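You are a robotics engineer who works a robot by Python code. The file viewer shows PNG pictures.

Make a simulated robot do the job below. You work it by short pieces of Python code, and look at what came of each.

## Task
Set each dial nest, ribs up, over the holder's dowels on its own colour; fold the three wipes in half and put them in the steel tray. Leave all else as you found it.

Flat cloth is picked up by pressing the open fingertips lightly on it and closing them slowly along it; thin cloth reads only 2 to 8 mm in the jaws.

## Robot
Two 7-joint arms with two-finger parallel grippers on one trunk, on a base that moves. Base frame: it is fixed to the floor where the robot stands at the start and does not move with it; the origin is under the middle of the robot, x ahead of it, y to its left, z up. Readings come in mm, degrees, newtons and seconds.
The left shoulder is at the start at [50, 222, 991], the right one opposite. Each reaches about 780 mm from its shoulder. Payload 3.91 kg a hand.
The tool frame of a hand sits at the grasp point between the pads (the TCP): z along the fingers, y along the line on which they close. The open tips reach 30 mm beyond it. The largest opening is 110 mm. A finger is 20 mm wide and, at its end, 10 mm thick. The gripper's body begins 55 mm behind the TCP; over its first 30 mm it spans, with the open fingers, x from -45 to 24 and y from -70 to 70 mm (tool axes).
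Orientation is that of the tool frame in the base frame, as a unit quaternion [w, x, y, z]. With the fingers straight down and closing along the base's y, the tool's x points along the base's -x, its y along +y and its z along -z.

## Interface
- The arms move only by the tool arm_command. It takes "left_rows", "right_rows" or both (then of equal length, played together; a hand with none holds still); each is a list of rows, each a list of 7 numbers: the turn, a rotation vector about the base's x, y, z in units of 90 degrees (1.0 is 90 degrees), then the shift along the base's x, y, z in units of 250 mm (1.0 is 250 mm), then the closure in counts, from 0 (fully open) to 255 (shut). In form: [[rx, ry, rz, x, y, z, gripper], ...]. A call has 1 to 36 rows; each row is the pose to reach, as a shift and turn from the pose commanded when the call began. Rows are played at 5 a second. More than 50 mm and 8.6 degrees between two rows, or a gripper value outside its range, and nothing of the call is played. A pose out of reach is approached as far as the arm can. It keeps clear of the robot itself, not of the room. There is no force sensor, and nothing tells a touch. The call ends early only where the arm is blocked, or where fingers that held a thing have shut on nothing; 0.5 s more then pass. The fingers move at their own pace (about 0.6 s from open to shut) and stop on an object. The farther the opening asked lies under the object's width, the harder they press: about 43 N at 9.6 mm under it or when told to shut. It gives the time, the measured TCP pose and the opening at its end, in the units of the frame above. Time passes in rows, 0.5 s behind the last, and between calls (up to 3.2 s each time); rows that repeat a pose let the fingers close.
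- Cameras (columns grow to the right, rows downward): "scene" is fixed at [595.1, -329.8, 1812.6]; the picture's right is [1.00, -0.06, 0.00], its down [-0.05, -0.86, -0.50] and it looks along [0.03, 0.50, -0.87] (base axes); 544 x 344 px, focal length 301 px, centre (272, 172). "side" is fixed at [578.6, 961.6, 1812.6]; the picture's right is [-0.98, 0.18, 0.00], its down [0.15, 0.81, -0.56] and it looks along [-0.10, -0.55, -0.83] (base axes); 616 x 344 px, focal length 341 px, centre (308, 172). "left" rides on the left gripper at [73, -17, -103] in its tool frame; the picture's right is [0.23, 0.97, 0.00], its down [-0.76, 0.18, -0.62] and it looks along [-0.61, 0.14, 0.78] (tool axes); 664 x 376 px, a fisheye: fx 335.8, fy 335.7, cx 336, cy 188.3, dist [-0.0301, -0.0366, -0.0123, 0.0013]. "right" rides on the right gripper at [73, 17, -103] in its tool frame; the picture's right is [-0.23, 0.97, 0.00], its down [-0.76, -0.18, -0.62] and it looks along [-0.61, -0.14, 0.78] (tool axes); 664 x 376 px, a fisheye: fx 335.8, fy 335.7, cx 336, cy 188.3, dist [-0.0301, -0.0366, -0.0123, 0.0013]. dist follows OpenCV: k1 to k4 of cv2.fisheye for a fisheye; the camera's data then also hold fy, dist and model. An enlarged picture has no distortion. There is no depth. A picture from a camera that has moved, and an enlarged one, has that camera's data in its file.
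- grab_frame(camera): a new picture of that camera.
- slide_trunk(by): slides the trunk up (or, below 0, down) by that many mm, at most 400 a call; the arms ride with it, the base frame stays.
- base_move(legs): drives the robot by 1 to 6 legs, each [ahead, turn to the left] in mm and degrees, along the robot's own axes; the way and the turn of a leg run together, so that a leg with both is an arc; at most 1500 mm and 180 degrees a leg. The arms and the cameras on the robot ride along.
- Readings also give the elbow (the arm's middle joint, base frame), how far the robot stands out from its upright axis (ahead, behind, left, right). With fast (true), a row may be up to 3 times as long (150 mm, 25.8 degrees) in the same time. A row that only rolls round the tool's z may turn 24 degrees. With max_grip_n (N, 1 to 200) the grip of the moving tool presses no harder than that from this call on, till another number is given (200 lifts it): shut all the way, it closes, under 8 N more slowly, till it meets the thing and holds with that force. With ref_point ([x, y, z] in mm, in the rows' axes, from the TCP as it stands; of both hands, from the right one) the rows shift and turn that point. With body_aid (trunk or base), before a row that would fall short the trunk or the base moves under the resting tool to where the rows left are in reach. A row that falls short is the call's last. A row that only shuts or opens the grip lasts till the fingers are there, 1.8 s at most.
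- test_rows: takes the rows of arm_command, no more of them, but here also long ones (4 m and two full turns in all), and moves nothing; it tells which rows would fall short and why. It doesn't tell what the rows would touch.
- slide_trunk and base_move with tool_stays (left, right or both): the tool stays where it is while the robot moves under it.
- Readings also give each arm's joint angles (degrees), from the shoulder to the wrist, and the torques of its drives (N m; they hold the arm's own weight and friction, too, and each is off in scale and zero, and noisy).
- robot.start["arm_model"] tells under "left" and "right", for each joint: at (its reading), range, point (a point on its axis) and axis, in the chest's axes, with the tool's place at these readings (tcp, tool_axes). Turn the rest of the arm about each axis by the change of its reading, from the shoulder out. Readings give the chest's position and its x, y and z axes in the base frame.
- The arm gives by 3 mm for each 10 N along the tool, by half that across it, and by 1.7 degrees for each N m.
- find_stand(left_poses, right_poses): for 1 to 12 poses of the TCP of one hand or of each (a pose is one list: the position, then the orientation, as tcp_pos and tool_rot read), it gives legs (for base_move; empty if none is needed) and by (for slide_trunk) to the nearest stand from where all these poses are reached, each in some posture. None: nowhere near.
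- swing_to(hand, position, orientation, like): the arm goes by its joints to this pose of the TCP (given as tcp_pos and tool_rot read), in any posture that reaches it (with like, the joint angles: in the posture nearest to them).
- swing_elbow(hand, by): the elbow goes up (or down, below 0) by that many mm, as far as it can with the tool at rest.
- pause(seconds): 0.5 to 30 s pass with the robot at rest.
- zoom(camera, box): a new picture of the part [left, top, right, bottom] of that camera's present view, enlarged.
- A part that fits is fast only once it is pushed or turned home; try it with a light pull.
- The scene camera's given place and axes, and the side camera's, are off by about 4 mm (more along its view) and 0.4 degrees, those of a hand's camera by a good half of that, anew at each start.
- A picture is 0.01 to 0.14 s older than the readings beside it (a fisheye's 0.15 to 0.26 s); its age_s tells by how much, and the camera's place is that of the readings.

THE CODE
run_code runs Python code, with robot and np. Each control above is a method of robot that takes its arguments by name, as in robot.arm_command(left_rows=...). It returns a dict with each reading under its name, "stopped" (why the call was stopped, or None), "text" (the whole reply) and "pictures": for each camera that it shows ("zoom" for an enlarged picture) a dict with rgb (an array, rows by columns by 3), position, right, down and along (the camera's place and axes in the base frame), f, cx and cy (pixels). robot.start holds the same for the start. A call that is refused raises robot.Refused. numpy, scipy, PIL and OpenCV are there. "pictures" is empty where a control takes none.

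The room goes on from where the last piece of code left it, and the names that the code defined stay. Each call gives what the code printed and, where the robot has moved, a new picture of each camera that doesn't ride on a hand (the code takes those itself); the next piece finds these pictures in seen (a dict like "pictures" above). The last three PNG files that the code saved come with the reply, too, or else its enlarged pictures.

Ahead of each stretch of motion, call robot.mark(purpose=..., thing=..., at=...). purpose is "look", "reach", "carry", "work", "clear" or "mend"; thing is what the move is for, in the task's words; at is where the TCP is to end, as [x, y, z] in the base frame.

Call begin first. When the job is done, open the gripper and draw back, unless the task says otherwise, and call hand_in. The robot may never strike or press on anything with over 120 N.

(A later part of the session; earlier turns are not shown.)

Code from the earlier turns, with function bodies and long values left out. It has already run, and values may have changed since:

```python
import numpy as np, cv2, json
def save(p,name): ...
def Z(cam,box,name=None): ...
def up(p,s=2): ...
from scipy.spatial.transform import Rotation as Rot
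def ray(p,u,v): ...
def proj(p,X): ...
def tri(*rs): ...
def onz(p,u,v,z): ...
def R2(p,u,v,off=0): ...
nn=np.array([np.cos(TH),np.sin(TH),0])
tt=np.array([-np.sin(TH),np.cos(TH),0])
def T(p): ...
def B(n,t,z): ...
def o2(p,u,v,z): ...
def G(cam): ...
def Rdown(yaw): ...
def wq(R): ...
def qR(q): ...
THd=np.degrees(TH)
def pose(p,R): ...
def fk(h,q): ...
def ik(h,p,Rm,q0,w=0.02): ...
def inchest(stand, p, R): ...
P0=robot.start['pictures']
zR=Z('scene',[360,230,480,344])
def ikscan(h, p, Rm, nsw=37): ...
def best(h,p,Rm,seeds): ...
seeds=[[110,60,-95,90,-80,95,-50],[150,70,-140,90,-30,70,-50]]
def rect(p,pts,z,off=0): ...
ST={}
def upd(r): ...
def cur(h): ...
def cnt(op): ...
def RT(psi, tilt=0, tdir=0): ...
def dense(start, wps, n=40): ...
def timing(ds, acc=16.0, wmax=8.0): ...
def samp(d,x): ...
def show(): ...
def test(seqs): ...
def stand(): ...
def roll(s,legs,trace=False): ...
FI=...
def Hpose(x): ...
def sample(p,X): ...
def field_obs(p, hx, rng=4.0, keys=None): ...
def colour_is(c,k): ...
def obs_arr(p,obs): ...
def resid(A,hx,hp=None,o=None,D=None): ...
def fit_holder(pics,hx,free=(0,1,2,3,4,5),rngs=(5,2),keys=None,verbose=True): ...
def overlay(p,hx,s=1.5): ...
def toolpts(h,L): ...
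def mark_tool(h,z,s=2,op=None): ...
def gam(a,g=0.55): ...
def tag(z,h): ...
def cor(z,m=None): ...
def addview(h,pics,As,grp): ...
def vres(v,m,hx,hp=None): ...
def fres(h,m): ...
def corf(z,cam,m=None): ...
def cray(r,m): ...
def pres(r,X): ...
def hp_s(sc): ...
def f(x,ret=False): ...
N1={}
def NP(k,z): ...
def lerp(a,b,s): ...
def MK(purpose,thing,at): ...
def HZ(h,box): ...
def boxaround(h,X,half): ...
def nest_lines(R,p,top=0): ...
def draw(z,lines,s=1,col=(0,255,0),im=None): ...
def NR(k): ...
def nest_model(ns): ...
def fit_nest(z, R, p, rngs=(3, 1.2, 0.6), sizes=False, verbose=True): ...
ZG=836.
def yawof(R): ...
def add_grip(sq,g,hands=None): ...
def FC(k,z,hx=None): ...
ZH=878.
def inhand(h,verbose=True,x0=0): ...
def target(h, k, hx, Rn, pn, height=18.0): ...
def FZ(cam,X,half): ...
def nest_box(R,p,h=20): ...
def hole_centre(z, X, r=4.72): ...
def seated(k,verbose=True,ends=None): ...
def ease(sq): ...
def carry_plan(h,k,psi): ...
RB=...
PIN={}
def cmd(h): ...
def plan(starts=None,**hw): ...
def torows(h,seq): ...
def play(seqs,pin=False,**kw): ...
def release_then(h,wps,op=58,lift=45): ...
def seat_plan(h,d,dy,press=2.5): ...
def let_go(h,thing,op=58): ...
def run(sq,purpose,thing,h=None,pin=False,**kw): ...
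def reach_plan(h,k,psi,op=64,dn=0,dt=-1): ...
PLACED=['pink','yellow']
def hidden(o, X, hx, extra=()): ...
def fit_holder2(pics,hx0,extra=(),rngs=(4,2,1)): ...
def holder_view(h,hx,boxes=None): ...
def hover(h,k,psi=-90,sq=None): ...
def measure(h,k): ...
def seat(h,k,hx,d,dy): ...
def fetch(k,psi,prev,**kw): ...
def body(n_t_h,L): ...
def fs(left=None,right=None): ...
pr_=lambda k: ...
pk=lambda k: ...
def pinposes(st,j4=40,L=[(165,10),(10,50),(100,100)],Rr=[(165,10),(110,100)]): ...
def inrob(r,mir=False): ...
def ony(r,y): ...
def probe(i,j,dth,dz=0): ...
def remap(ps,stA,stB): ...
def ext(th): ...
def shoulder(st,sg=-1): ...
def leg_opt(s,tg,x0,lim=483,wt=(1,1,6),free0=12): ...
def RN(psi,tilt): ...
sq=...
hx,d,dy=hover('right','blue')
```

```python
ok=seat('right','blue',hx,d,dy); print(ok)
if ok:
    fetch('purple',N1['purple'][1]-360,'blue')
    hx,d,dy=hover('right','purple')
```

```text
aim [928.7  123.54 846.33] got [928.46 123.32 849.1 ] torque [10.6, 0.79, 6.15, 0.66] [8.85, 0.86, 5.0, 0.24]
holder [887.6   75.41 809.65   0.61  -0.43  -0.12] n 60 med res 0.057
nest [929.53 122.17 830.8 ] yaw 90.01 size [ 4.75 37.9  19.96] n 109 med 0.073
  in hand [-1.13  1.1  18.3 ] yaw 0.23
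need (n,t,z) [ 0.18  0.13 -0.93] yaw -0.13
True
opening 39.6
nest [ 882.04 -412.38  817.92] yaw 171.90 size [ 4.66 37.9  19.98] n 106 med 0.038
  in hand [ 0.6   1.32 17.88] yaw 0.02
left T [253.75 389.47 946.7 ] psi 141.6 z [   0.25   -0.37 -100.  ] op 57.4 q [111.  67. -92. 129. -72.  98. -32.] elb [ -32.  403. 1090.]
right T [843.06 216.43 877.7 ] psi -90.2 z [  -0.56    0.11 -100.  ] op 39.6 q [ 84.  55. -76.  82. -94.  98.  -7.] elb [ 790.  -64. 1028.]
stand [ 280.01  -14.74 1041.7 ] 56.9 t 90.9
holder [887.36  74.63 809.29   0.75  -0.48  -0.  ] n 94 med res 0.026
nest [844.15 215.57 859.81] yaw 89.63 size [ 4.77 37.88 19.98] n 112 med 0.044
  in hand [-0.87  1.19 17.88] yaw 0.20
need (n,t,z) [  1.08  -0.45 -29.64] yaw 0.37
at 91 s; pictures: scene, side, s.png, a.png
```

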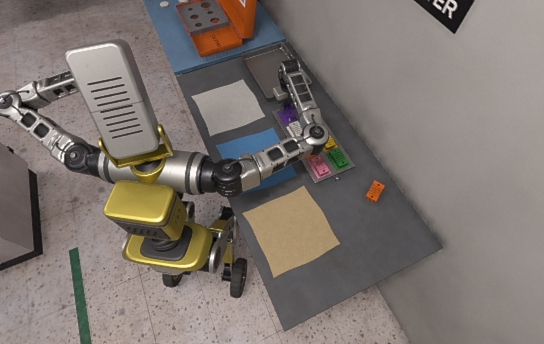

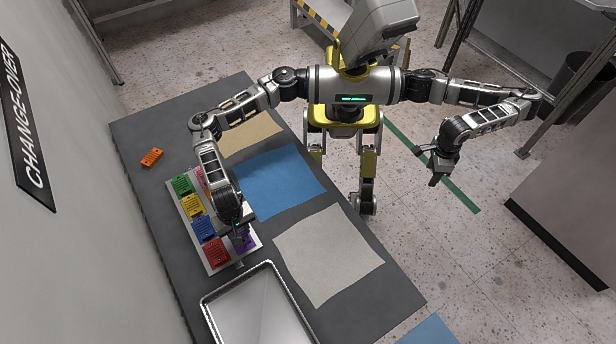

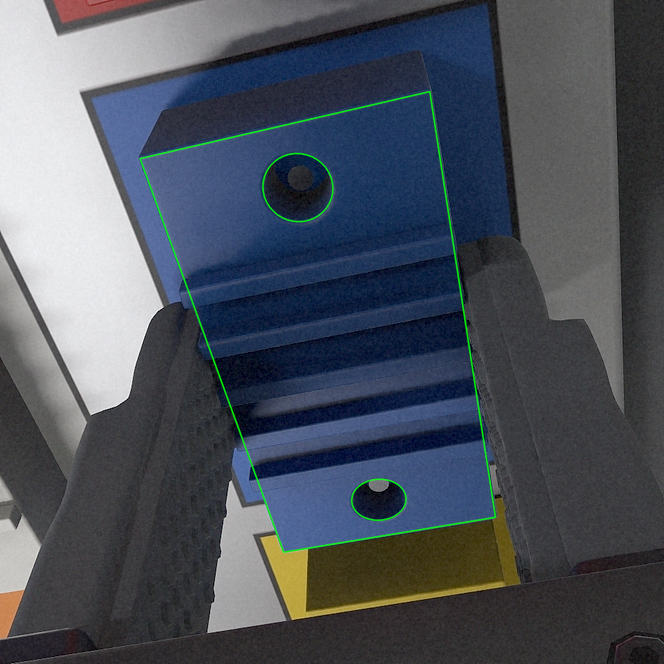

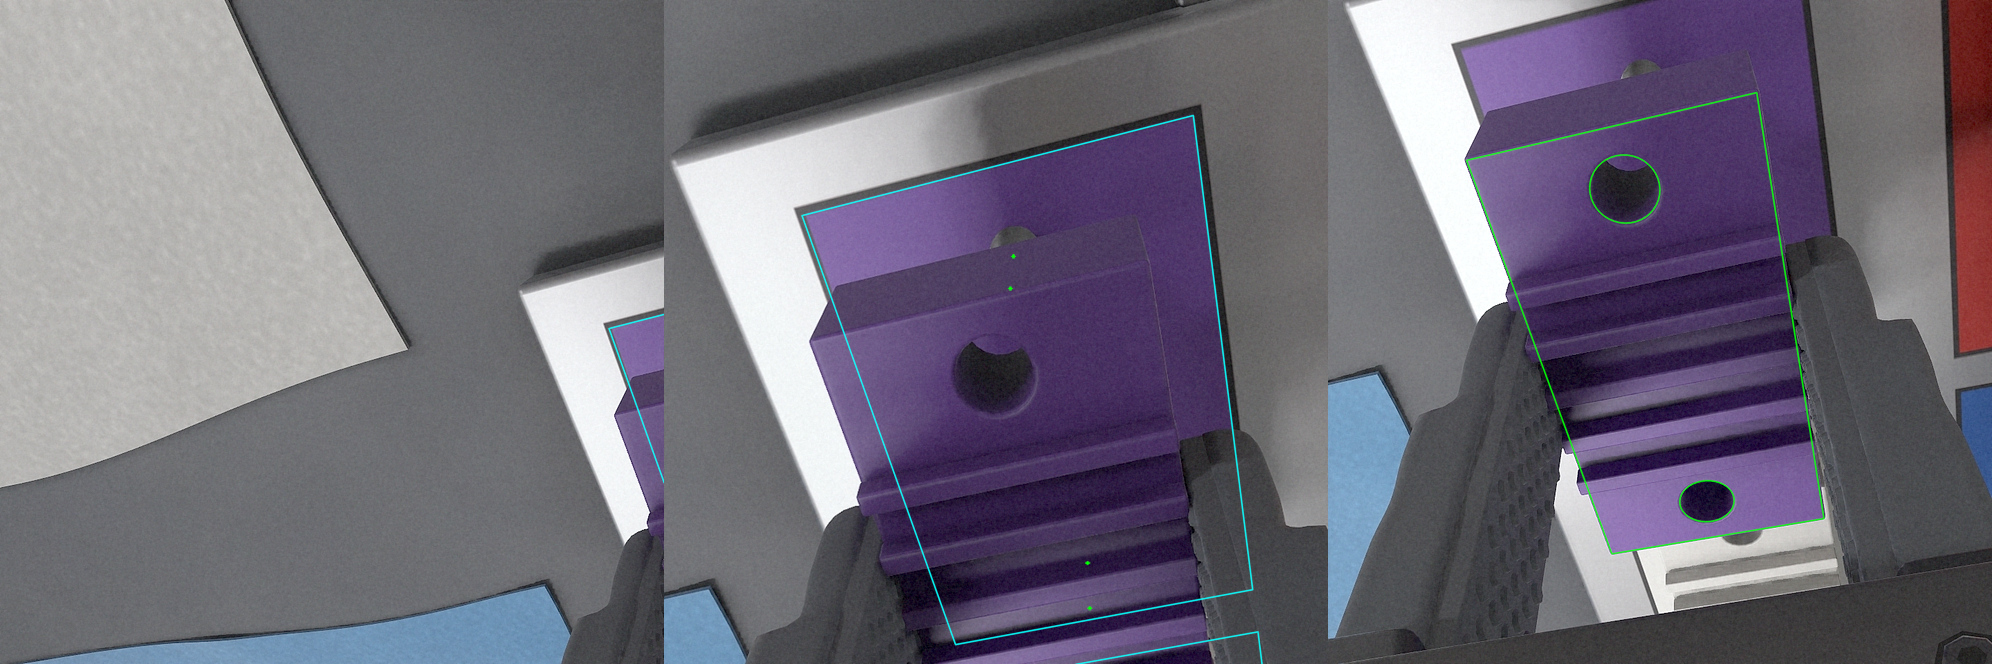

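```python
ok=seat('right','purple',hx,d,dy); print(ok); assert ok
TILT=12.
def RO(psi): return RT(psi,TILT,psi+180)
def lean_off(psi): return -RO(psi).apply([0,0,18])+[0,0,-18]
let_go('right','purple dial nest')
psi=N1['orange'][1]-180; p,R=cmd('right'); g=NP('orange',ZG)-1*tt+lean_off(psi)
sq=add_grip(plan(right=[dict(p=p+[0,0,58],b=26),dict(p=g+[0,0,66],R=RO(psi),g=62,b=30),dict(p=g+[0,0,22],b=1),dict(p=g,v=18)]),0)
camc=np.array([[x,y,z] for x in(60,102) for y in(0,34) for z in(-90,-135)],float)
print('camera reaches n',max((R_.apply(camc)+p_).dot(nn).max() for p_,R_,_ in sq['right']))
run(sq,'reach','orange dial nest'); show()
def inhand(h,verbose=True,x0=0):
    p,R=cur(h); g=toolpts(h,[x0,0,18.]); z=HZ(h,boxaround(h,g,110))
    Rn=R*GRIP
    Rn,pn=fit_nest(cor(z),Rn,g,verbose=verbose); print('  in hand',R.inv().apply(pn-p))
    return z,Rn,pn
GRIP=RO(psi).inv()*RT(psi)*Rot.from_euler('x',180,degrees=True)
z,Rn,pn=inhand('right'); save(gam(draw(cor(z),nest_lines(Rn,pn)),0.7),'a.png')
```

```text
aim [844.15 215.98 845.56] got [844.92 216.24 848.2 ] torque [12.78, 1.25, 6.46, 0.66] [10.74, 0.71, 4.82, 0.18]
holder [887.76  75.29 809.63   0.6   -0.8    0.07] n 65 med res 0.012
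nest [846.11 215.46 830.62] yaw 90.11 size [ 4.77 37.9  19.98] n 109 med 0.058
  in hand [-0.82  1.26 17.57] yaw 0.13
need (n,t,z) [-0.46  0.63 -0.71] yaw -0.04
True
camera reaches n 1062.198570935473
left T [253.75 389.47 946.7 ] psi 141.6 z [   0.25   -0.37 -100.  ] op 57.4 q [111.  67. -92. 129. -72.  98. -32.] elb [ -32.  403. 1091.]
right T [ 976.17 -244.74  835.6 ] psi -148.3 z [ 18.02  10.79 -97.77] op 39.6 q [ 87. 116. -93.  78. -85.  73. -14.] elb [ 663. -338. 1047.]
stand [ 280.01  -14.74 1042.9 ] 56.8 t 97.8
nest [ 980.67 -243.83  818.03] yaw 31.40 size [ 4.71 37.9  19.97] n 111 med 0.046
  in hand [ 0.53  1.54 18.09]
at 98 s; pictures: scene, side, s.png, a.png
```

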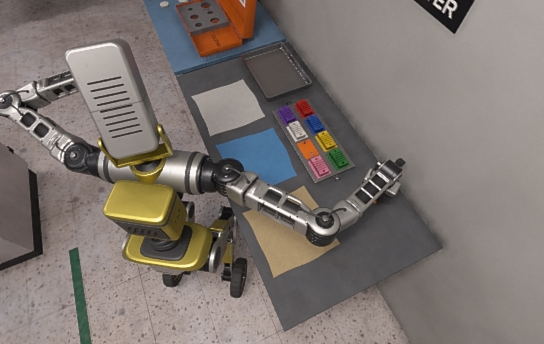

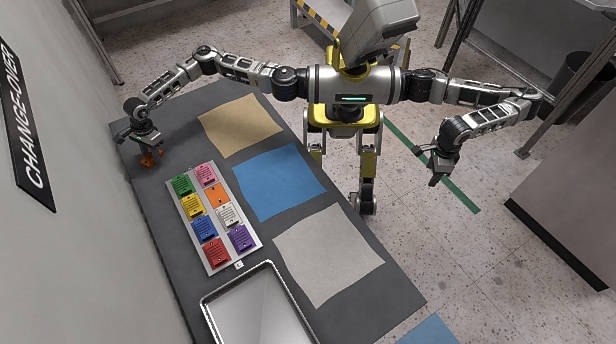

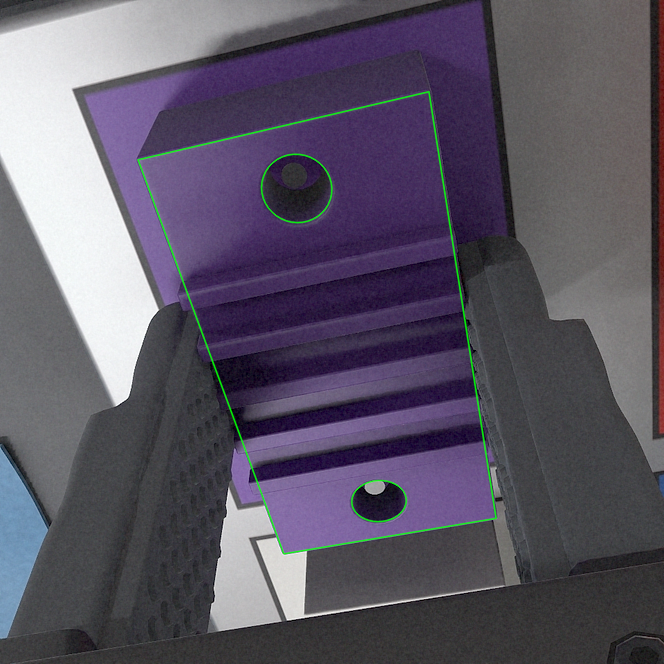

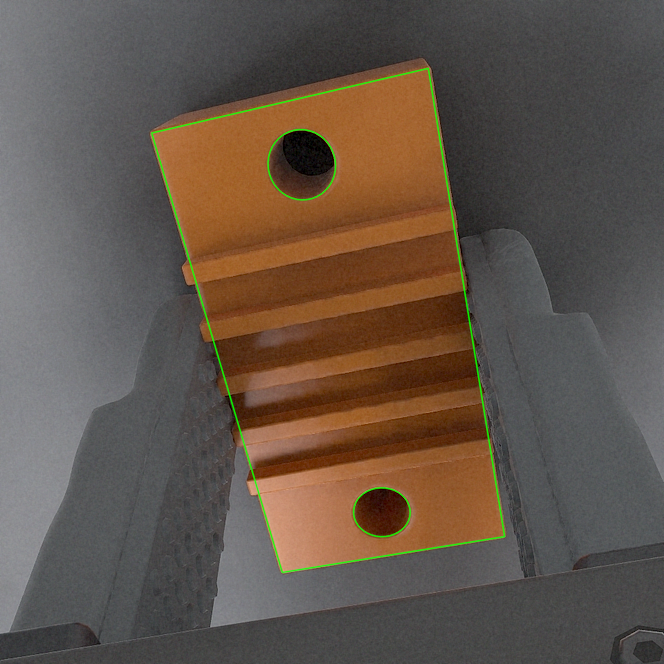

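```python
p,R=cmd('right'); o_=lean_off(-90)
sq=ease(plan(right=[dict(p=p+[0,0,70],b=35),dict(p=FC('orange',ZH+32)+o_,R=RO(-90),b=24),dict(p=FC('orange',ZH)+o_,R=RO(-90))]))
def holder_view(h,hx,boxes=None):
    zs=[HZ(h,b) for b in RB]; p,R=cur(h); Rn=R*GRIP
    extra=[(Rn.as_matrix(),toolpts(h,[0,0,18.])-Rn.apply([0,0,8]),np.array([41,22,14]))]
    return zs,fit_holder2([cor(z) for z in zs],np.array(hx),extra)
hx,d,dy=hover('right','orange',sq=sq)
```

```text
left T [253.85 389.43 946.7 ] psi 141.6 z [   0.25   -0.37 -100.  ] op 57.4 q [111.  67. -92. 129. -72.  98. -32.] elb [ -32.  403. 1090.]
right T [843.78  24.7  877.9 ] psi -90.1 z [ -0.02  20.2  -97.94] op 39.6 q [ 81.  99. -78. 112. -84.  82. -20.] elb [ 728. -277. 1050.]
stand [ 280.01  -14.74 1041.9 ] 56.9 t 100.8
holder [887.74  74.63 808.04   0.04  -0.54  -0.11] n 137 med res 0.050
nest [844.87  27.95 860.35] yaw 89.79 size [ 4.82 37.85 19.93] n 111 med 0.041
  in hand [-0.37  1.1  17.84]
need (n,t,z) [  0.48  -0.11 -33.35] yaw 0.10
at 101 s; pictures: scene, side, a.png
```

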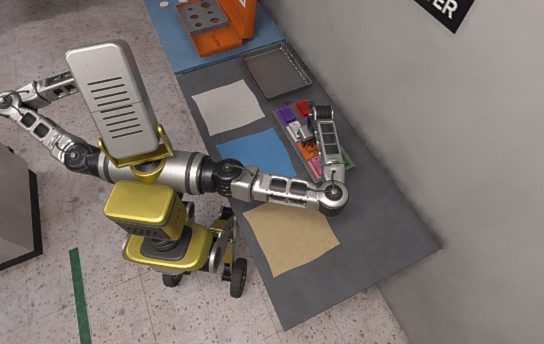

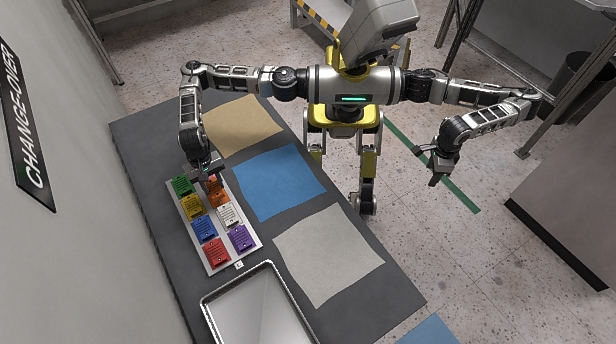

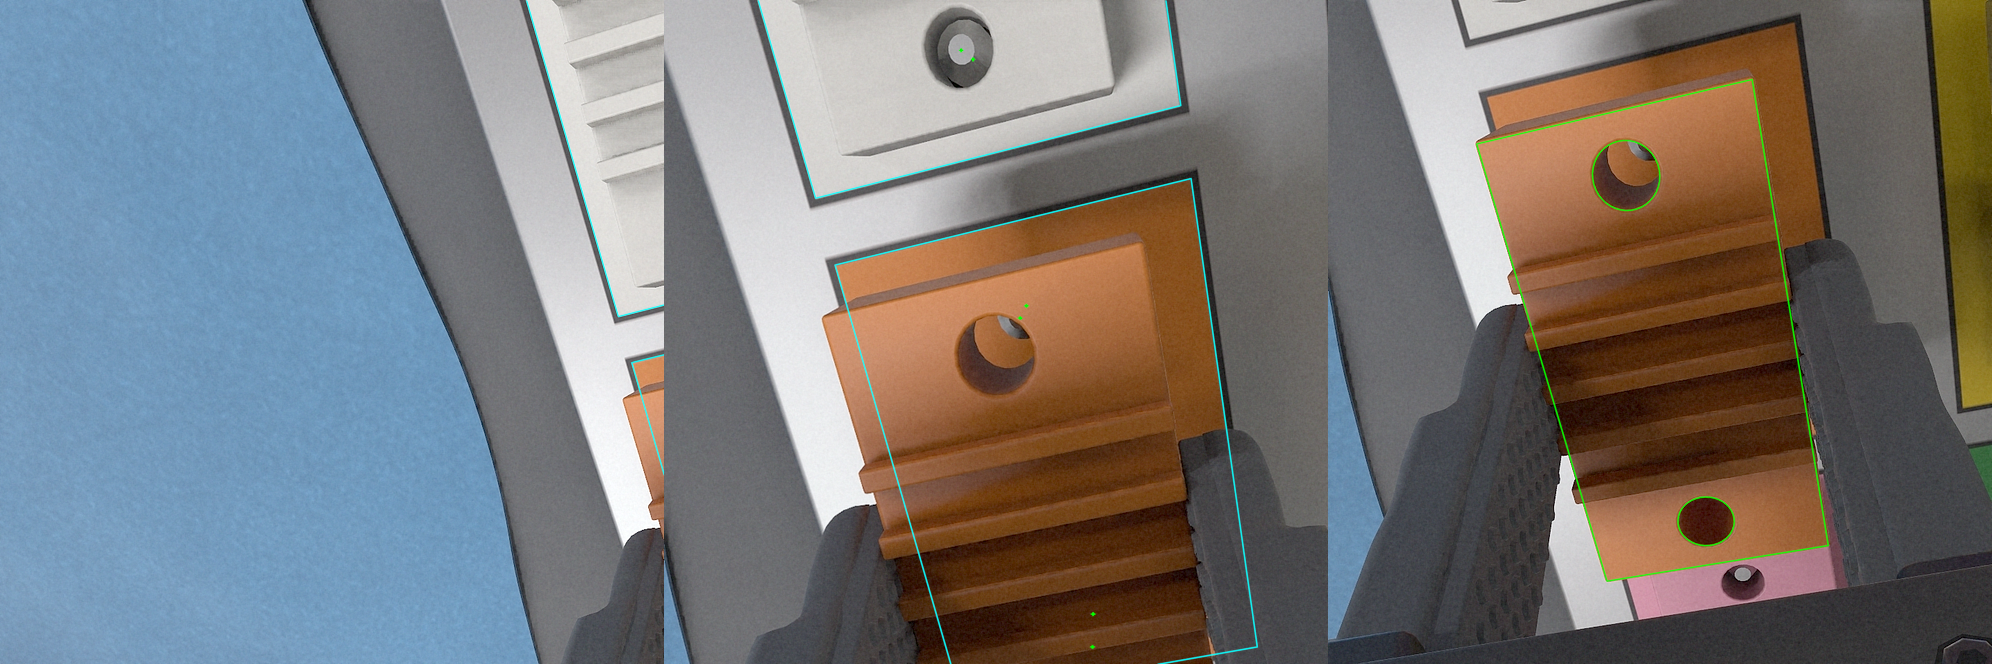

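```python
d[2]=-(877.9-847.6)
ok=seat('right','orange',hx,d,dy); print(ok)
```

```text
aim [844.26  24.59 845.1 ] got [844.19  24.65 847.8 ] torque [5.01, 1.95, 5.79, -0.07] [2.96, 1.93, 4.78, 0.28]
holder [888.04  75.6  810.45   0.47  -0.9   -0.14] n 133 med res 0.056
nest [845.39  28.04 830.26] yaw 89.77 size [ 4.83 37.84 19.98] n 109 med 0.044
  in hand [-0.31  1.14 17.87]
need (n,t,z) [ 0.46  0.7  -1.47] yaw 0.09
False
at 102 s; pictures: scene, side, s.png
```

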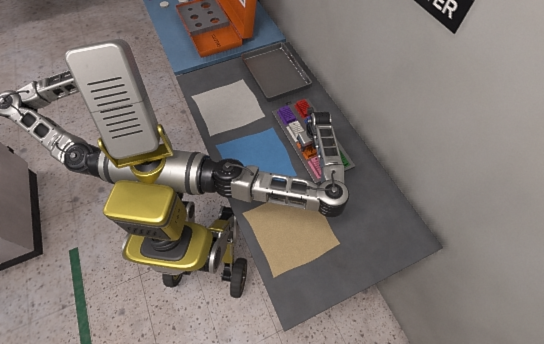

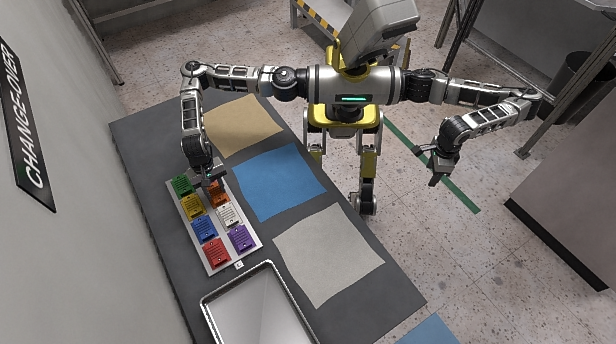

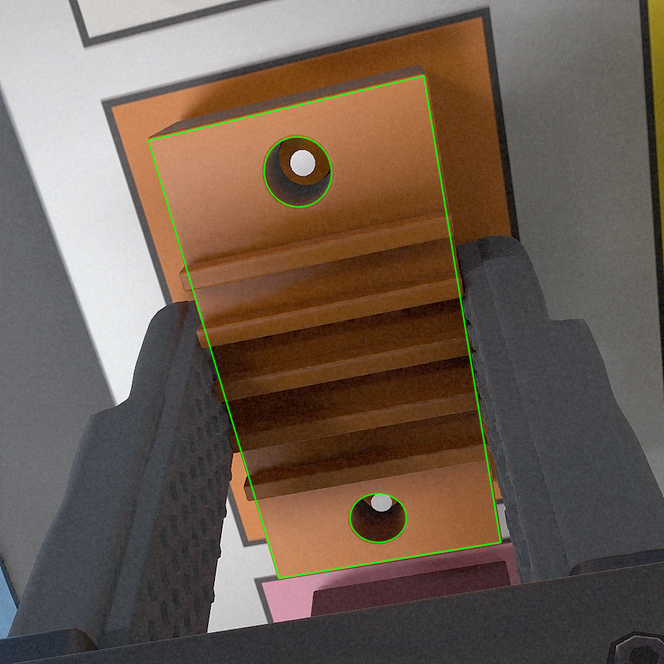

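```python
PLACED.append('orange')
def topview(z,n0,n1,t0,t1,zz,s=1.,gridstep=50):
    # picture: right = -t, up = +n  (as the robot sees it)
    tv=np.arange(t1,t0,-1/s); nv=np.arange(n1,n0,-1/s); TT,NN=np.meshgrid(tv,nv)
    X=NN[...,None]*nn+TT[...,None]*tt+[0,0,zz]
    uv=proj(z,X.reshape(-1,3)).reshape(*TT.shape,2).astype(np.float32)-0.5
    im=cv2.remap(z['rgb'],uv[...,0],uv[...,1],cv2.INTER_CUBIC)
    if gridstep:
        for t in range(int(np.ceil(t0/gridstep))*gridstep,int(t1),gridstep):
            x=int((t1-t)*s); cv2.line(im,(x,0),(x,8),(255,255,0),1); cv2.putText(im,str(t),(x-12,20),0,0.35,(255,255,0),1)
        for n in range(int(np.ceil(n0/gridstep))*gridstep,int(n1),gridstep):
            y=int((n1-n)*s); cv2.line(im,(0,y),(8,y),(255,255,0),1); cv2.putText(im,str(n),(10,y+4),0,0.35,(255,255,0),1)
    return im
def FT(cam,n0,n1,t0,t1,zz,s=2.,**kw):
    p=corf(P0[cam],cam); uv=proj(p,[B(n,t,zz) for n in(n0,n1) for t in(t0,t1)]); W=p['rgb'].shape[1]
    b=[int(max(0,uv[:,0].min()-1)),int(max(0,uv[:,1].min()-1)),int(min(W,uv[:,0].max()+2)),int(min(344,uv[:,1].max()+2))]
    z=corf(Z(cam,b),cam); return topview(z,n0,n1,t0,t1,zz,s,**kw),z
im1=topview(corf(P0['side'],'side'),460,1090,-530,680,801,1); im2=topview(corf(P0['scene'],'scene'),460,1090,-530,680,801,1)
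save(np.vstack([im1,im2]),'a.png')
t1,zt=FT('scene',770,1060,290,670,832); t2,zt_=FT('side',770,1060,290,670,832)
save(np.hstack([t1,t2]),'b.png')
```

```text
at 102 s; pictures: a.png, b.png
```

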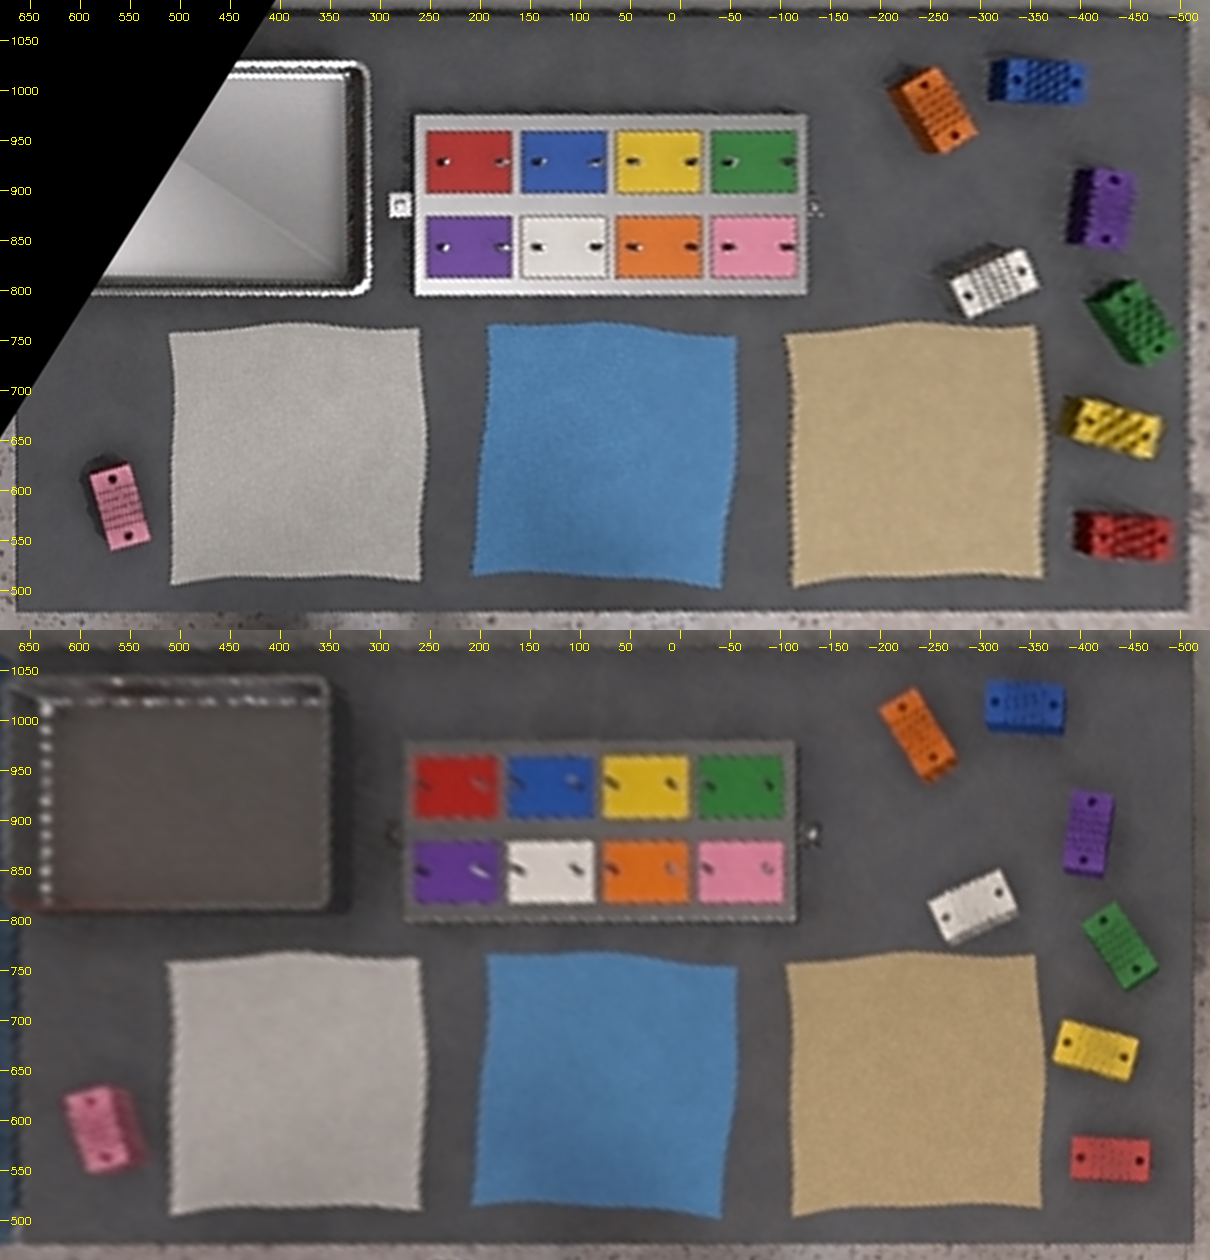

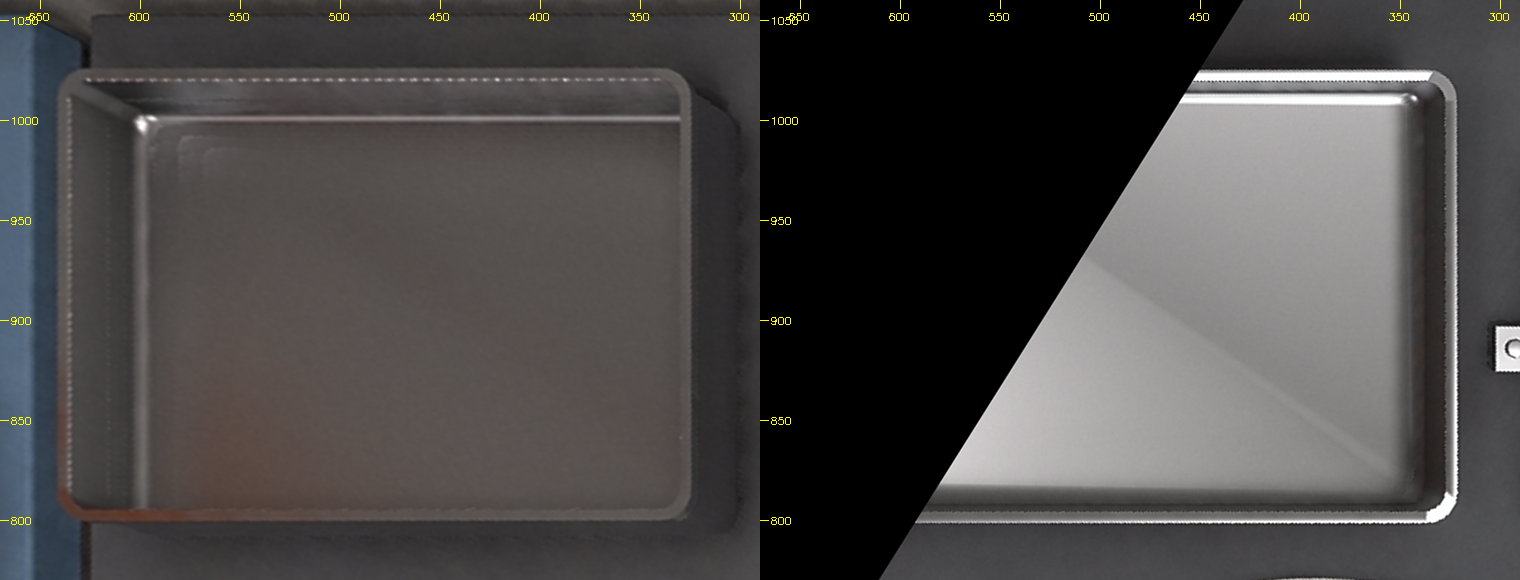

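```python
let_go('right','orange dial nest')
p,R=cmd('right')
sq=plan(right=[dict(p=p+[0,0,55],b=25),dict(p=B(790,70,935),R=RT(-60),g=50)])
run(sq,'clear','orange dial nest')
s=stand(); dth=-s[2]; p,_=cur('right'); ax=B(s[0],s[1],0); q=Rot.from_euler('z',dth,degrees=True).apply(p-ax)+ax
MK('reach','tan wipe',q); r=upd(robot.base_move(legs=[[0,float(dth)]])); PIN.clear(); print(r['stopped']); show()
for k in FI: seated(k)
a=FZ('scene',B(886,75,825),48); b=FZ('side',B(886,75,825),62)
save(up(a),'a.png'); save(up(b),'b.png')
```

```text
None
left T [604.48 227.2  946.5 ] psi 84.3 z [  -0.13   -0.55 -100.  ] op 57.4 q [111.  67. -92. 129. -72.  98. -32.] elb [ 461.  474. 1089.]
right T [ 625.47 -396.47  935.3 ] psi -117.2 z [   0.05    0.44 -100.  ] op 51.7 q [ 87.  83. -70. 115. -83. 106. -30.] elb [ 381. -528. 1045.]
stand [ 282.86   -9.42 1041.2 ] -0.3 t 108.2
pink top above plate 19.30 hole offsets [ 0.12 -0.11] [ 0.01 -0.11] r 4.54 4.63
orange top above plate 19.42 hole offsets [-0.39  0.17] [-0.63  0.17] r 4.56 4.69
white top above plate 19.36 hole offsets [ 0.05 -0.02] [ 0.2  -0.02] r 4.58 4.63
purple top above plate 19.46 hole offsets [ 0.61 -0.66] [ 0.22 -0.66] r 4.55 4.73
green top above plate 19.33 hole offsets [0.01 0.32] [-0.12  0.32] r 4.59 4.65
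yellow top above plate 19.28 hole offsets [-0.32 -0.13] [-0.46 -0.13] r 4.57 4.70
blue top above plate 19.43 hole offsets [-0.11  0.25] [-0.2   0.25] r 4.58 4.71
red top above plate 19.32 hole offsets [-0.22  0.43] [-0.08  0.43] r 4.56 4.77
at 108 s; pictures: scene, side, a.png, b.png
```

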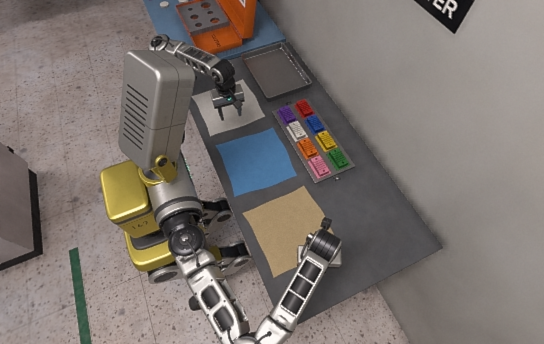

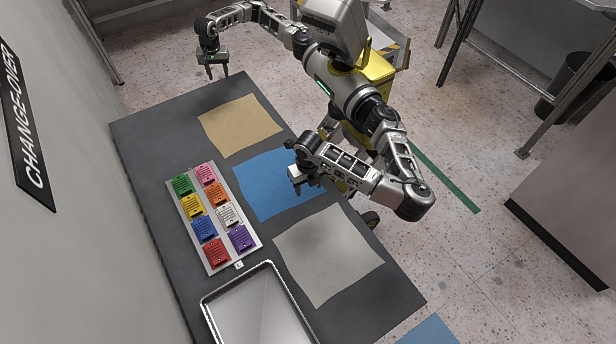

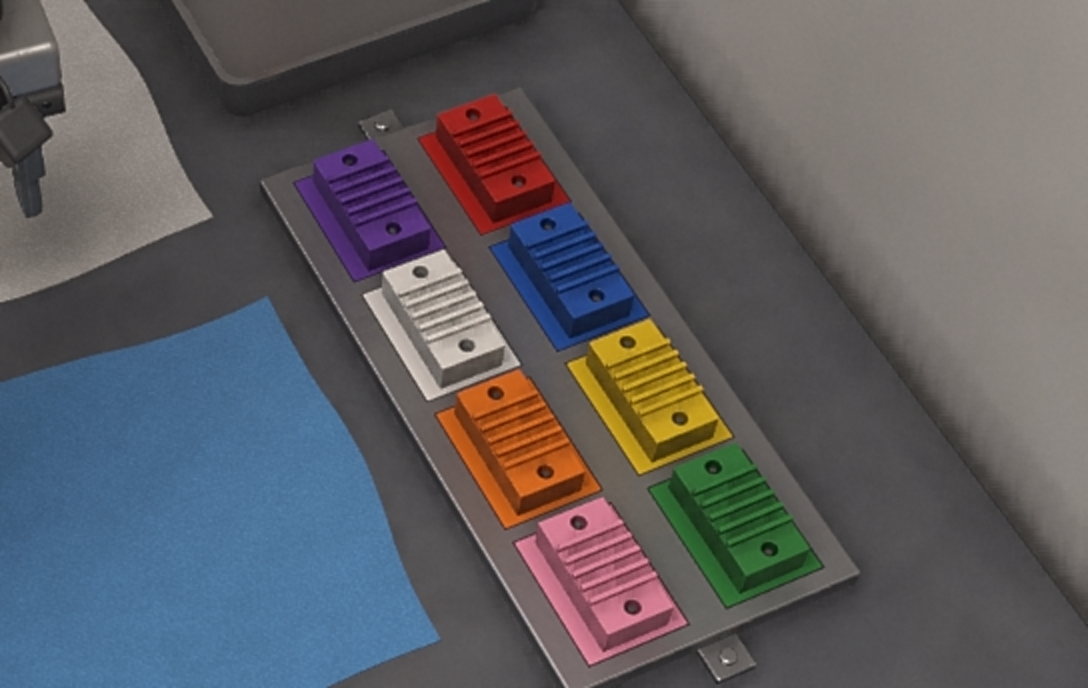

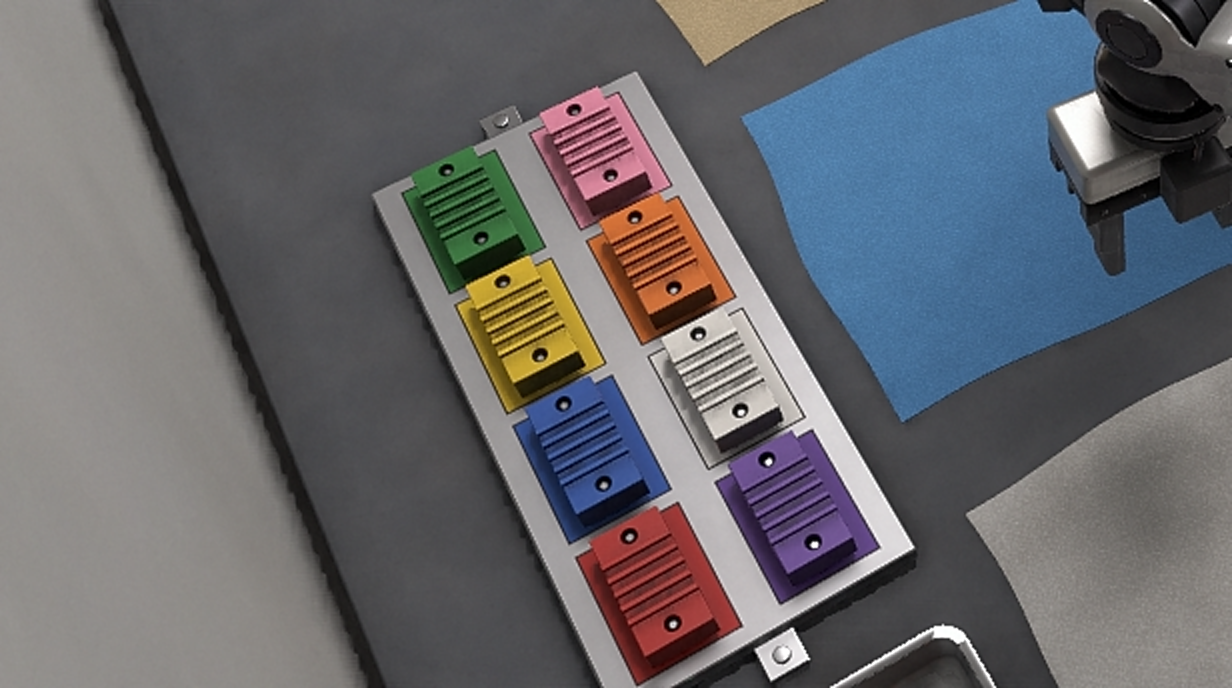

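```python
def outline(im,n1,t1,s,seed):
    g=cv2.GaussianBlur(im,(0,0),1.5).astype(float); y,x=int((n1-seed[0])*s),int((t1-seed[1])*s)
    c=np.median(g[y-20:y+20,x-20:x+20].reshape(-1,3),0); bg=np.array([80,80,82.])
    a=((g-bg)@(c-bg))/((c-bg)@(c-bg)); m=np.uint8(a>0.5)
    m=cv2.morphologyEx(m,cv2.MORPH_OPEN,np.ones((5,5)))
    _,lab=cv2.connectedComponents(m); m=np.uint8(lab==lab[y,x])
    cs=max(cv2.findContours(m,cv2.RETR_EXTERNAL,cv2.CHAIN_APPROX_NONE)[0],key=len)[:,0]
    return np.c_[n1-cs[:,1]/s,t1-cs[:,0]/s],m
def foldline(P):
    # line n=n0+k(t-tc) that best mirrors the near edge on the far one
    tc=(P[:,1].min()+P[:,1].max())/2; nc=(P[:,0].min()+P[:,0].max())/2; ts=np.linspace(tc-105,tc+105,22)
    mid=[(P[(abs(P[:,1]-t)<1.5)&(P[:,0]>nc),0].mean()+P[(abs(P[:,1]-t)<1.5)&(P[:,0]<nc),0].mean())/2 for t in ts]
    k,n0=np.polyfit(ts-tc,mid,1)
    cor_=[P[np.argmax(P@[a,b])] for a,b in((-1,1),(1,1),(-1,-1),(1,-1))]
    cl,cr=(cor_[0]+cor_[1])/2,(cor_[2]+cor_[3])/2
    ends=[]
    for sg,c in((1,cl),(-1,cr)):
        n=(n0+k*sg*125+c[0])/2; t=P[(abs(P[:,0]-n)<2)&((P[:,1]-tc)*sg>0),1].mean(); ends.append(np.array([n,t]))
    print('corners',np.round(cor_).tolist(),'edge fit',n0+k*125,n0-k*125,'corner mids',cl,cr,'ends',ends)
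    return ends
WP={}; ims=[]
for k,z,c in(('tan',FT('side',490,785,-385,-90,801)[1],(635,-235)),('blue',FT('scene',490,785,-70,225,801)[1],(635,75)),('grey',FT('side',490,785,238,533,801)[1],(635,385))):
    n1=785; t1=c[1]+147; im=topview(z,490,n1,c[1]-148,t1,801,1.5,0)
    P,m=outline(im,n1,t1,1.5,c); WP[k]=foldline(P)
    im=im.copy(); cv2.polylines(im,[np.int32(np.c_[(t1-P[:,1])*1.5,(n1-P[:,0])*1.5])],True,(255,0,0),1)
    cv2.line(im,*[(int((t1-e[1])*1.5),int((n1-e[0])*1.5)) for e in WP[k]],(0,255,0),1); ims.append(im[:440,:440])
save(np.hstack(ims),'a.png')
```

```text
corners [[504.0, -113.0], [755.0, -107.0], [512.0, -361.0], [763.0, -353.0]] edge fit 637.0798085313897 638.555177694506 corner mids [ 629.67 -109.67] [ 637.67 -357.33] ends [array([ 633.37, -111.67]), array([ 638.11, -357.71])]
corners [[546.0, 198.0], [766.0, 193.0], [503.0, -39.0], [753.0, -55.0]] edge fit 662.586146396423 624.0425885050394 corner mids [656.   195.67] [628.   -47.33] ends [array([659.29, 195.67]), array([626.02, -54.11])]
corners [[506.0, 509.0], [757.0, 511.0], [510.0, 261.0], [761.0, 263.0]] edge fit 637.1504987765857 638.8858648597779 corner mids [631.67 509.67] [635.67 261.67] ends [array([634.41, 507.44]), array([637.28, 255.33])]
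at 108 s; pictures: a.png
```

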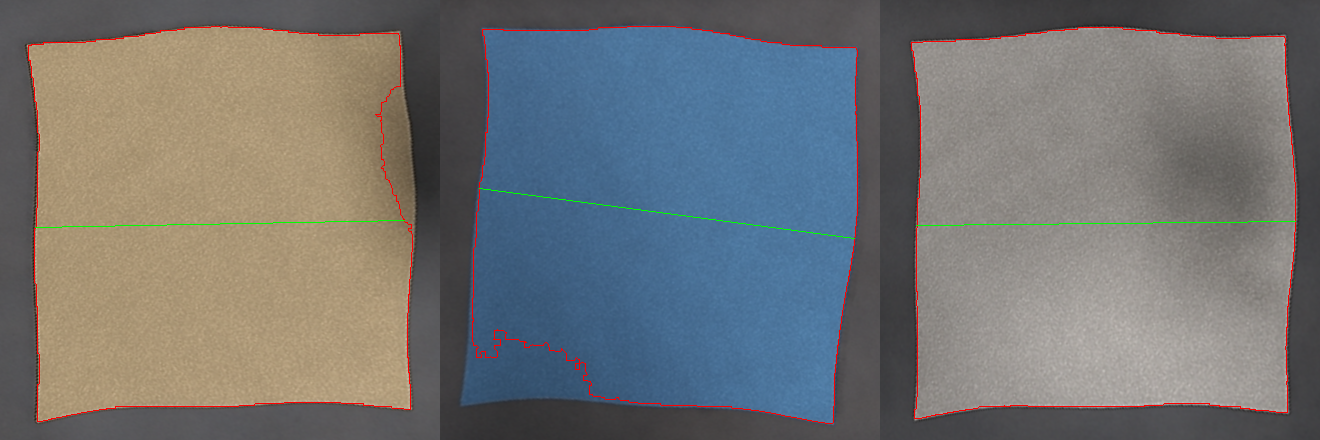

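```python
WP={'tan':[np.array([632.,-112]),np.array([638.,-364])],'blue':[np.array([643.5,197.5]),np.array([629.5,-54])],'grey':[np.array([634.,508]),np.array([637.,255.5])]}
def pinch_pts(k,inset=13.):
    a,b=WP[k]; u=(a-b)/np.linalg.norm(a-b); psi=np.degrees(np.arctan2(u[1],u[0]))
    return a-inset*u,b+inset*u,psi
OPW=42.
def wipe_reach(k,ztop=845.,lift=None):
    a,b,psi=pinch_pts(k); W={}
    for h,q,ps in(('left',a,psi),('right',b,psi-180)):
        W[h]=(lift[h] if lift else [])+[dict(p=B(*q,ztop+35),R=RT(ps),g=OPW,b=28),dict(p=B(*q,ztop))]
    return plan(**W)
sq=wipe_reach('tan',838.); print(len(sq['left'])); test(sq)
zc1=corf(Z('scene',[305,205,355,250]),'scene'); zc2=corf(Z('side',[180,25,240,85]),'side')
def boxl(h,x0,x1,y0,y1,z0,z1):
    c=lambda L:toolpts(h,L)
    return [c([[x0,y0,z],[x1,y0,z],[x1,y1,z],[x0,y1,z],[x0,y0,z]]) for z in(z0,z1)]+[c([[x,y,z0],[x,y,z1]]) for x in(x0,x1) for y in(y0,y1)]
save(draw(zc1,boxl('right',60,102,0,34,-90,-135),2),'a.png')
```

```text
12
every row is in reach
at 108 s; pictures: scene, side, a.png
```

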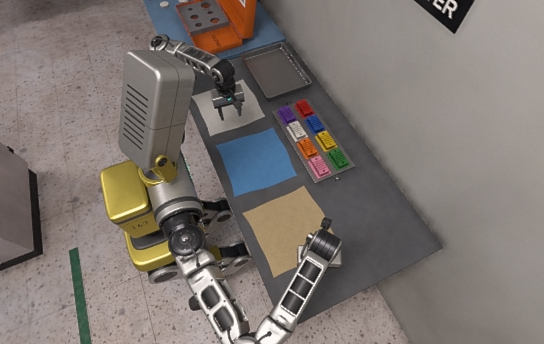

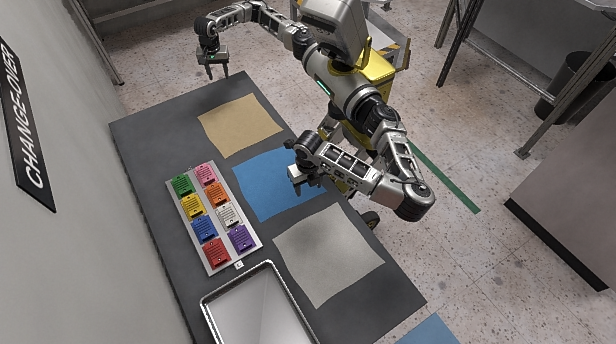

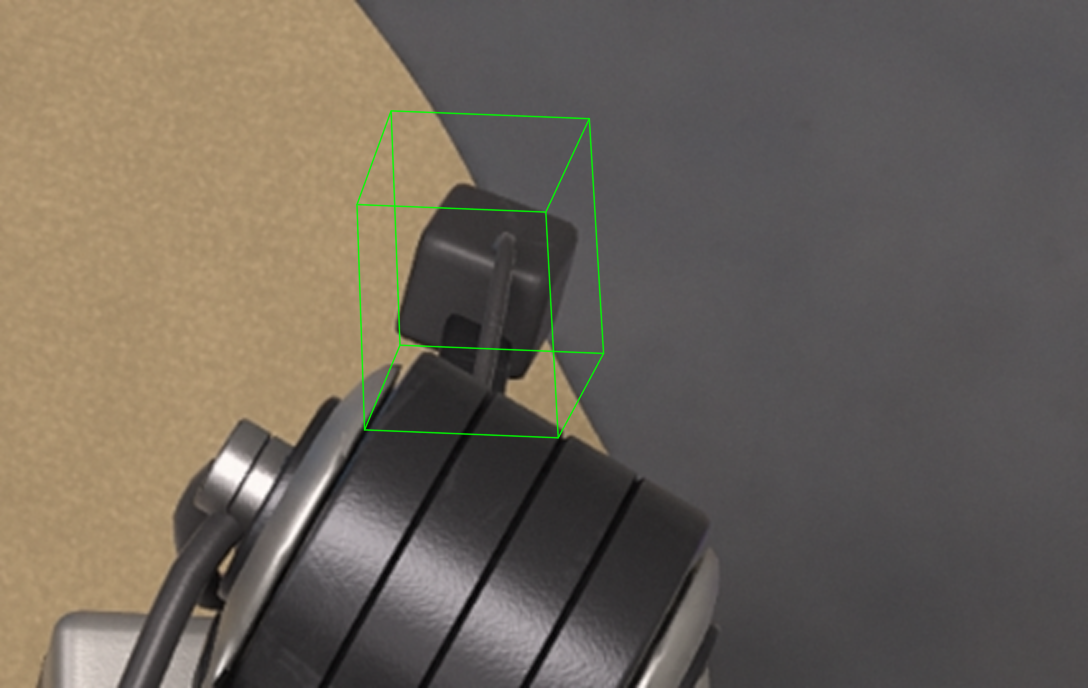

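```python
ZP=828.
def wipe_reach(k,zp=ZP,lift=None):
    a,b,psi=pinch_pts(k); W={}
    for h,q,ps in(('left',a,psi),('right',b,psi-180)):
        W[h]=(lift[h] if lift else [])+[dict(p=B(*q,zp+55),R=RT(ps),g=OPW,b=30),dict(p=B(*q,zp+12),b=1),dict(p=B(*q,zp),v=7)]
    return plan(**W)
sq=wipe_reach('tan'); print(len(sq['left']))
run(sq,'reach','tan wipe',pin=True); show(); print(ST['left_joint torques'],ST['right_joint torques'])
save(np.vstack([up(G('left'),1.5),up(G('right'),1.5)]),'a.png')
a=FZ('side',B(635,-238,830),42); save(up(a),'b.png')
```

```text
14
left T [ 631.39 -125.46  831.5 ] psi 91.2 z [   0.16    0.11 -100.  ] op 40.9 q [  97.   -6. -101.   88.  -82.   79.    4.] elb [ 624.  158. 1074.]
right T [ 637.52 -350.92  831.9 ] psi -88.8 z [   0.16    0.11 -100.  ] op 41.6 q [ 74.  78. -76. 119. -94.  90. -51.] elb [ 405. -523. 1024.]
stand [ 282.77   -9.38 1041.5 ] -0.3 t 111.6
[9.46, 0.58, 4.46, 0.27, -0.2, 0.11, -0.17] [5.64, 1.1, 3.26, 0.06, 0.07, -0.32, 0.05]
at 112 s; pictures: scene, side, a.png, b.png
```

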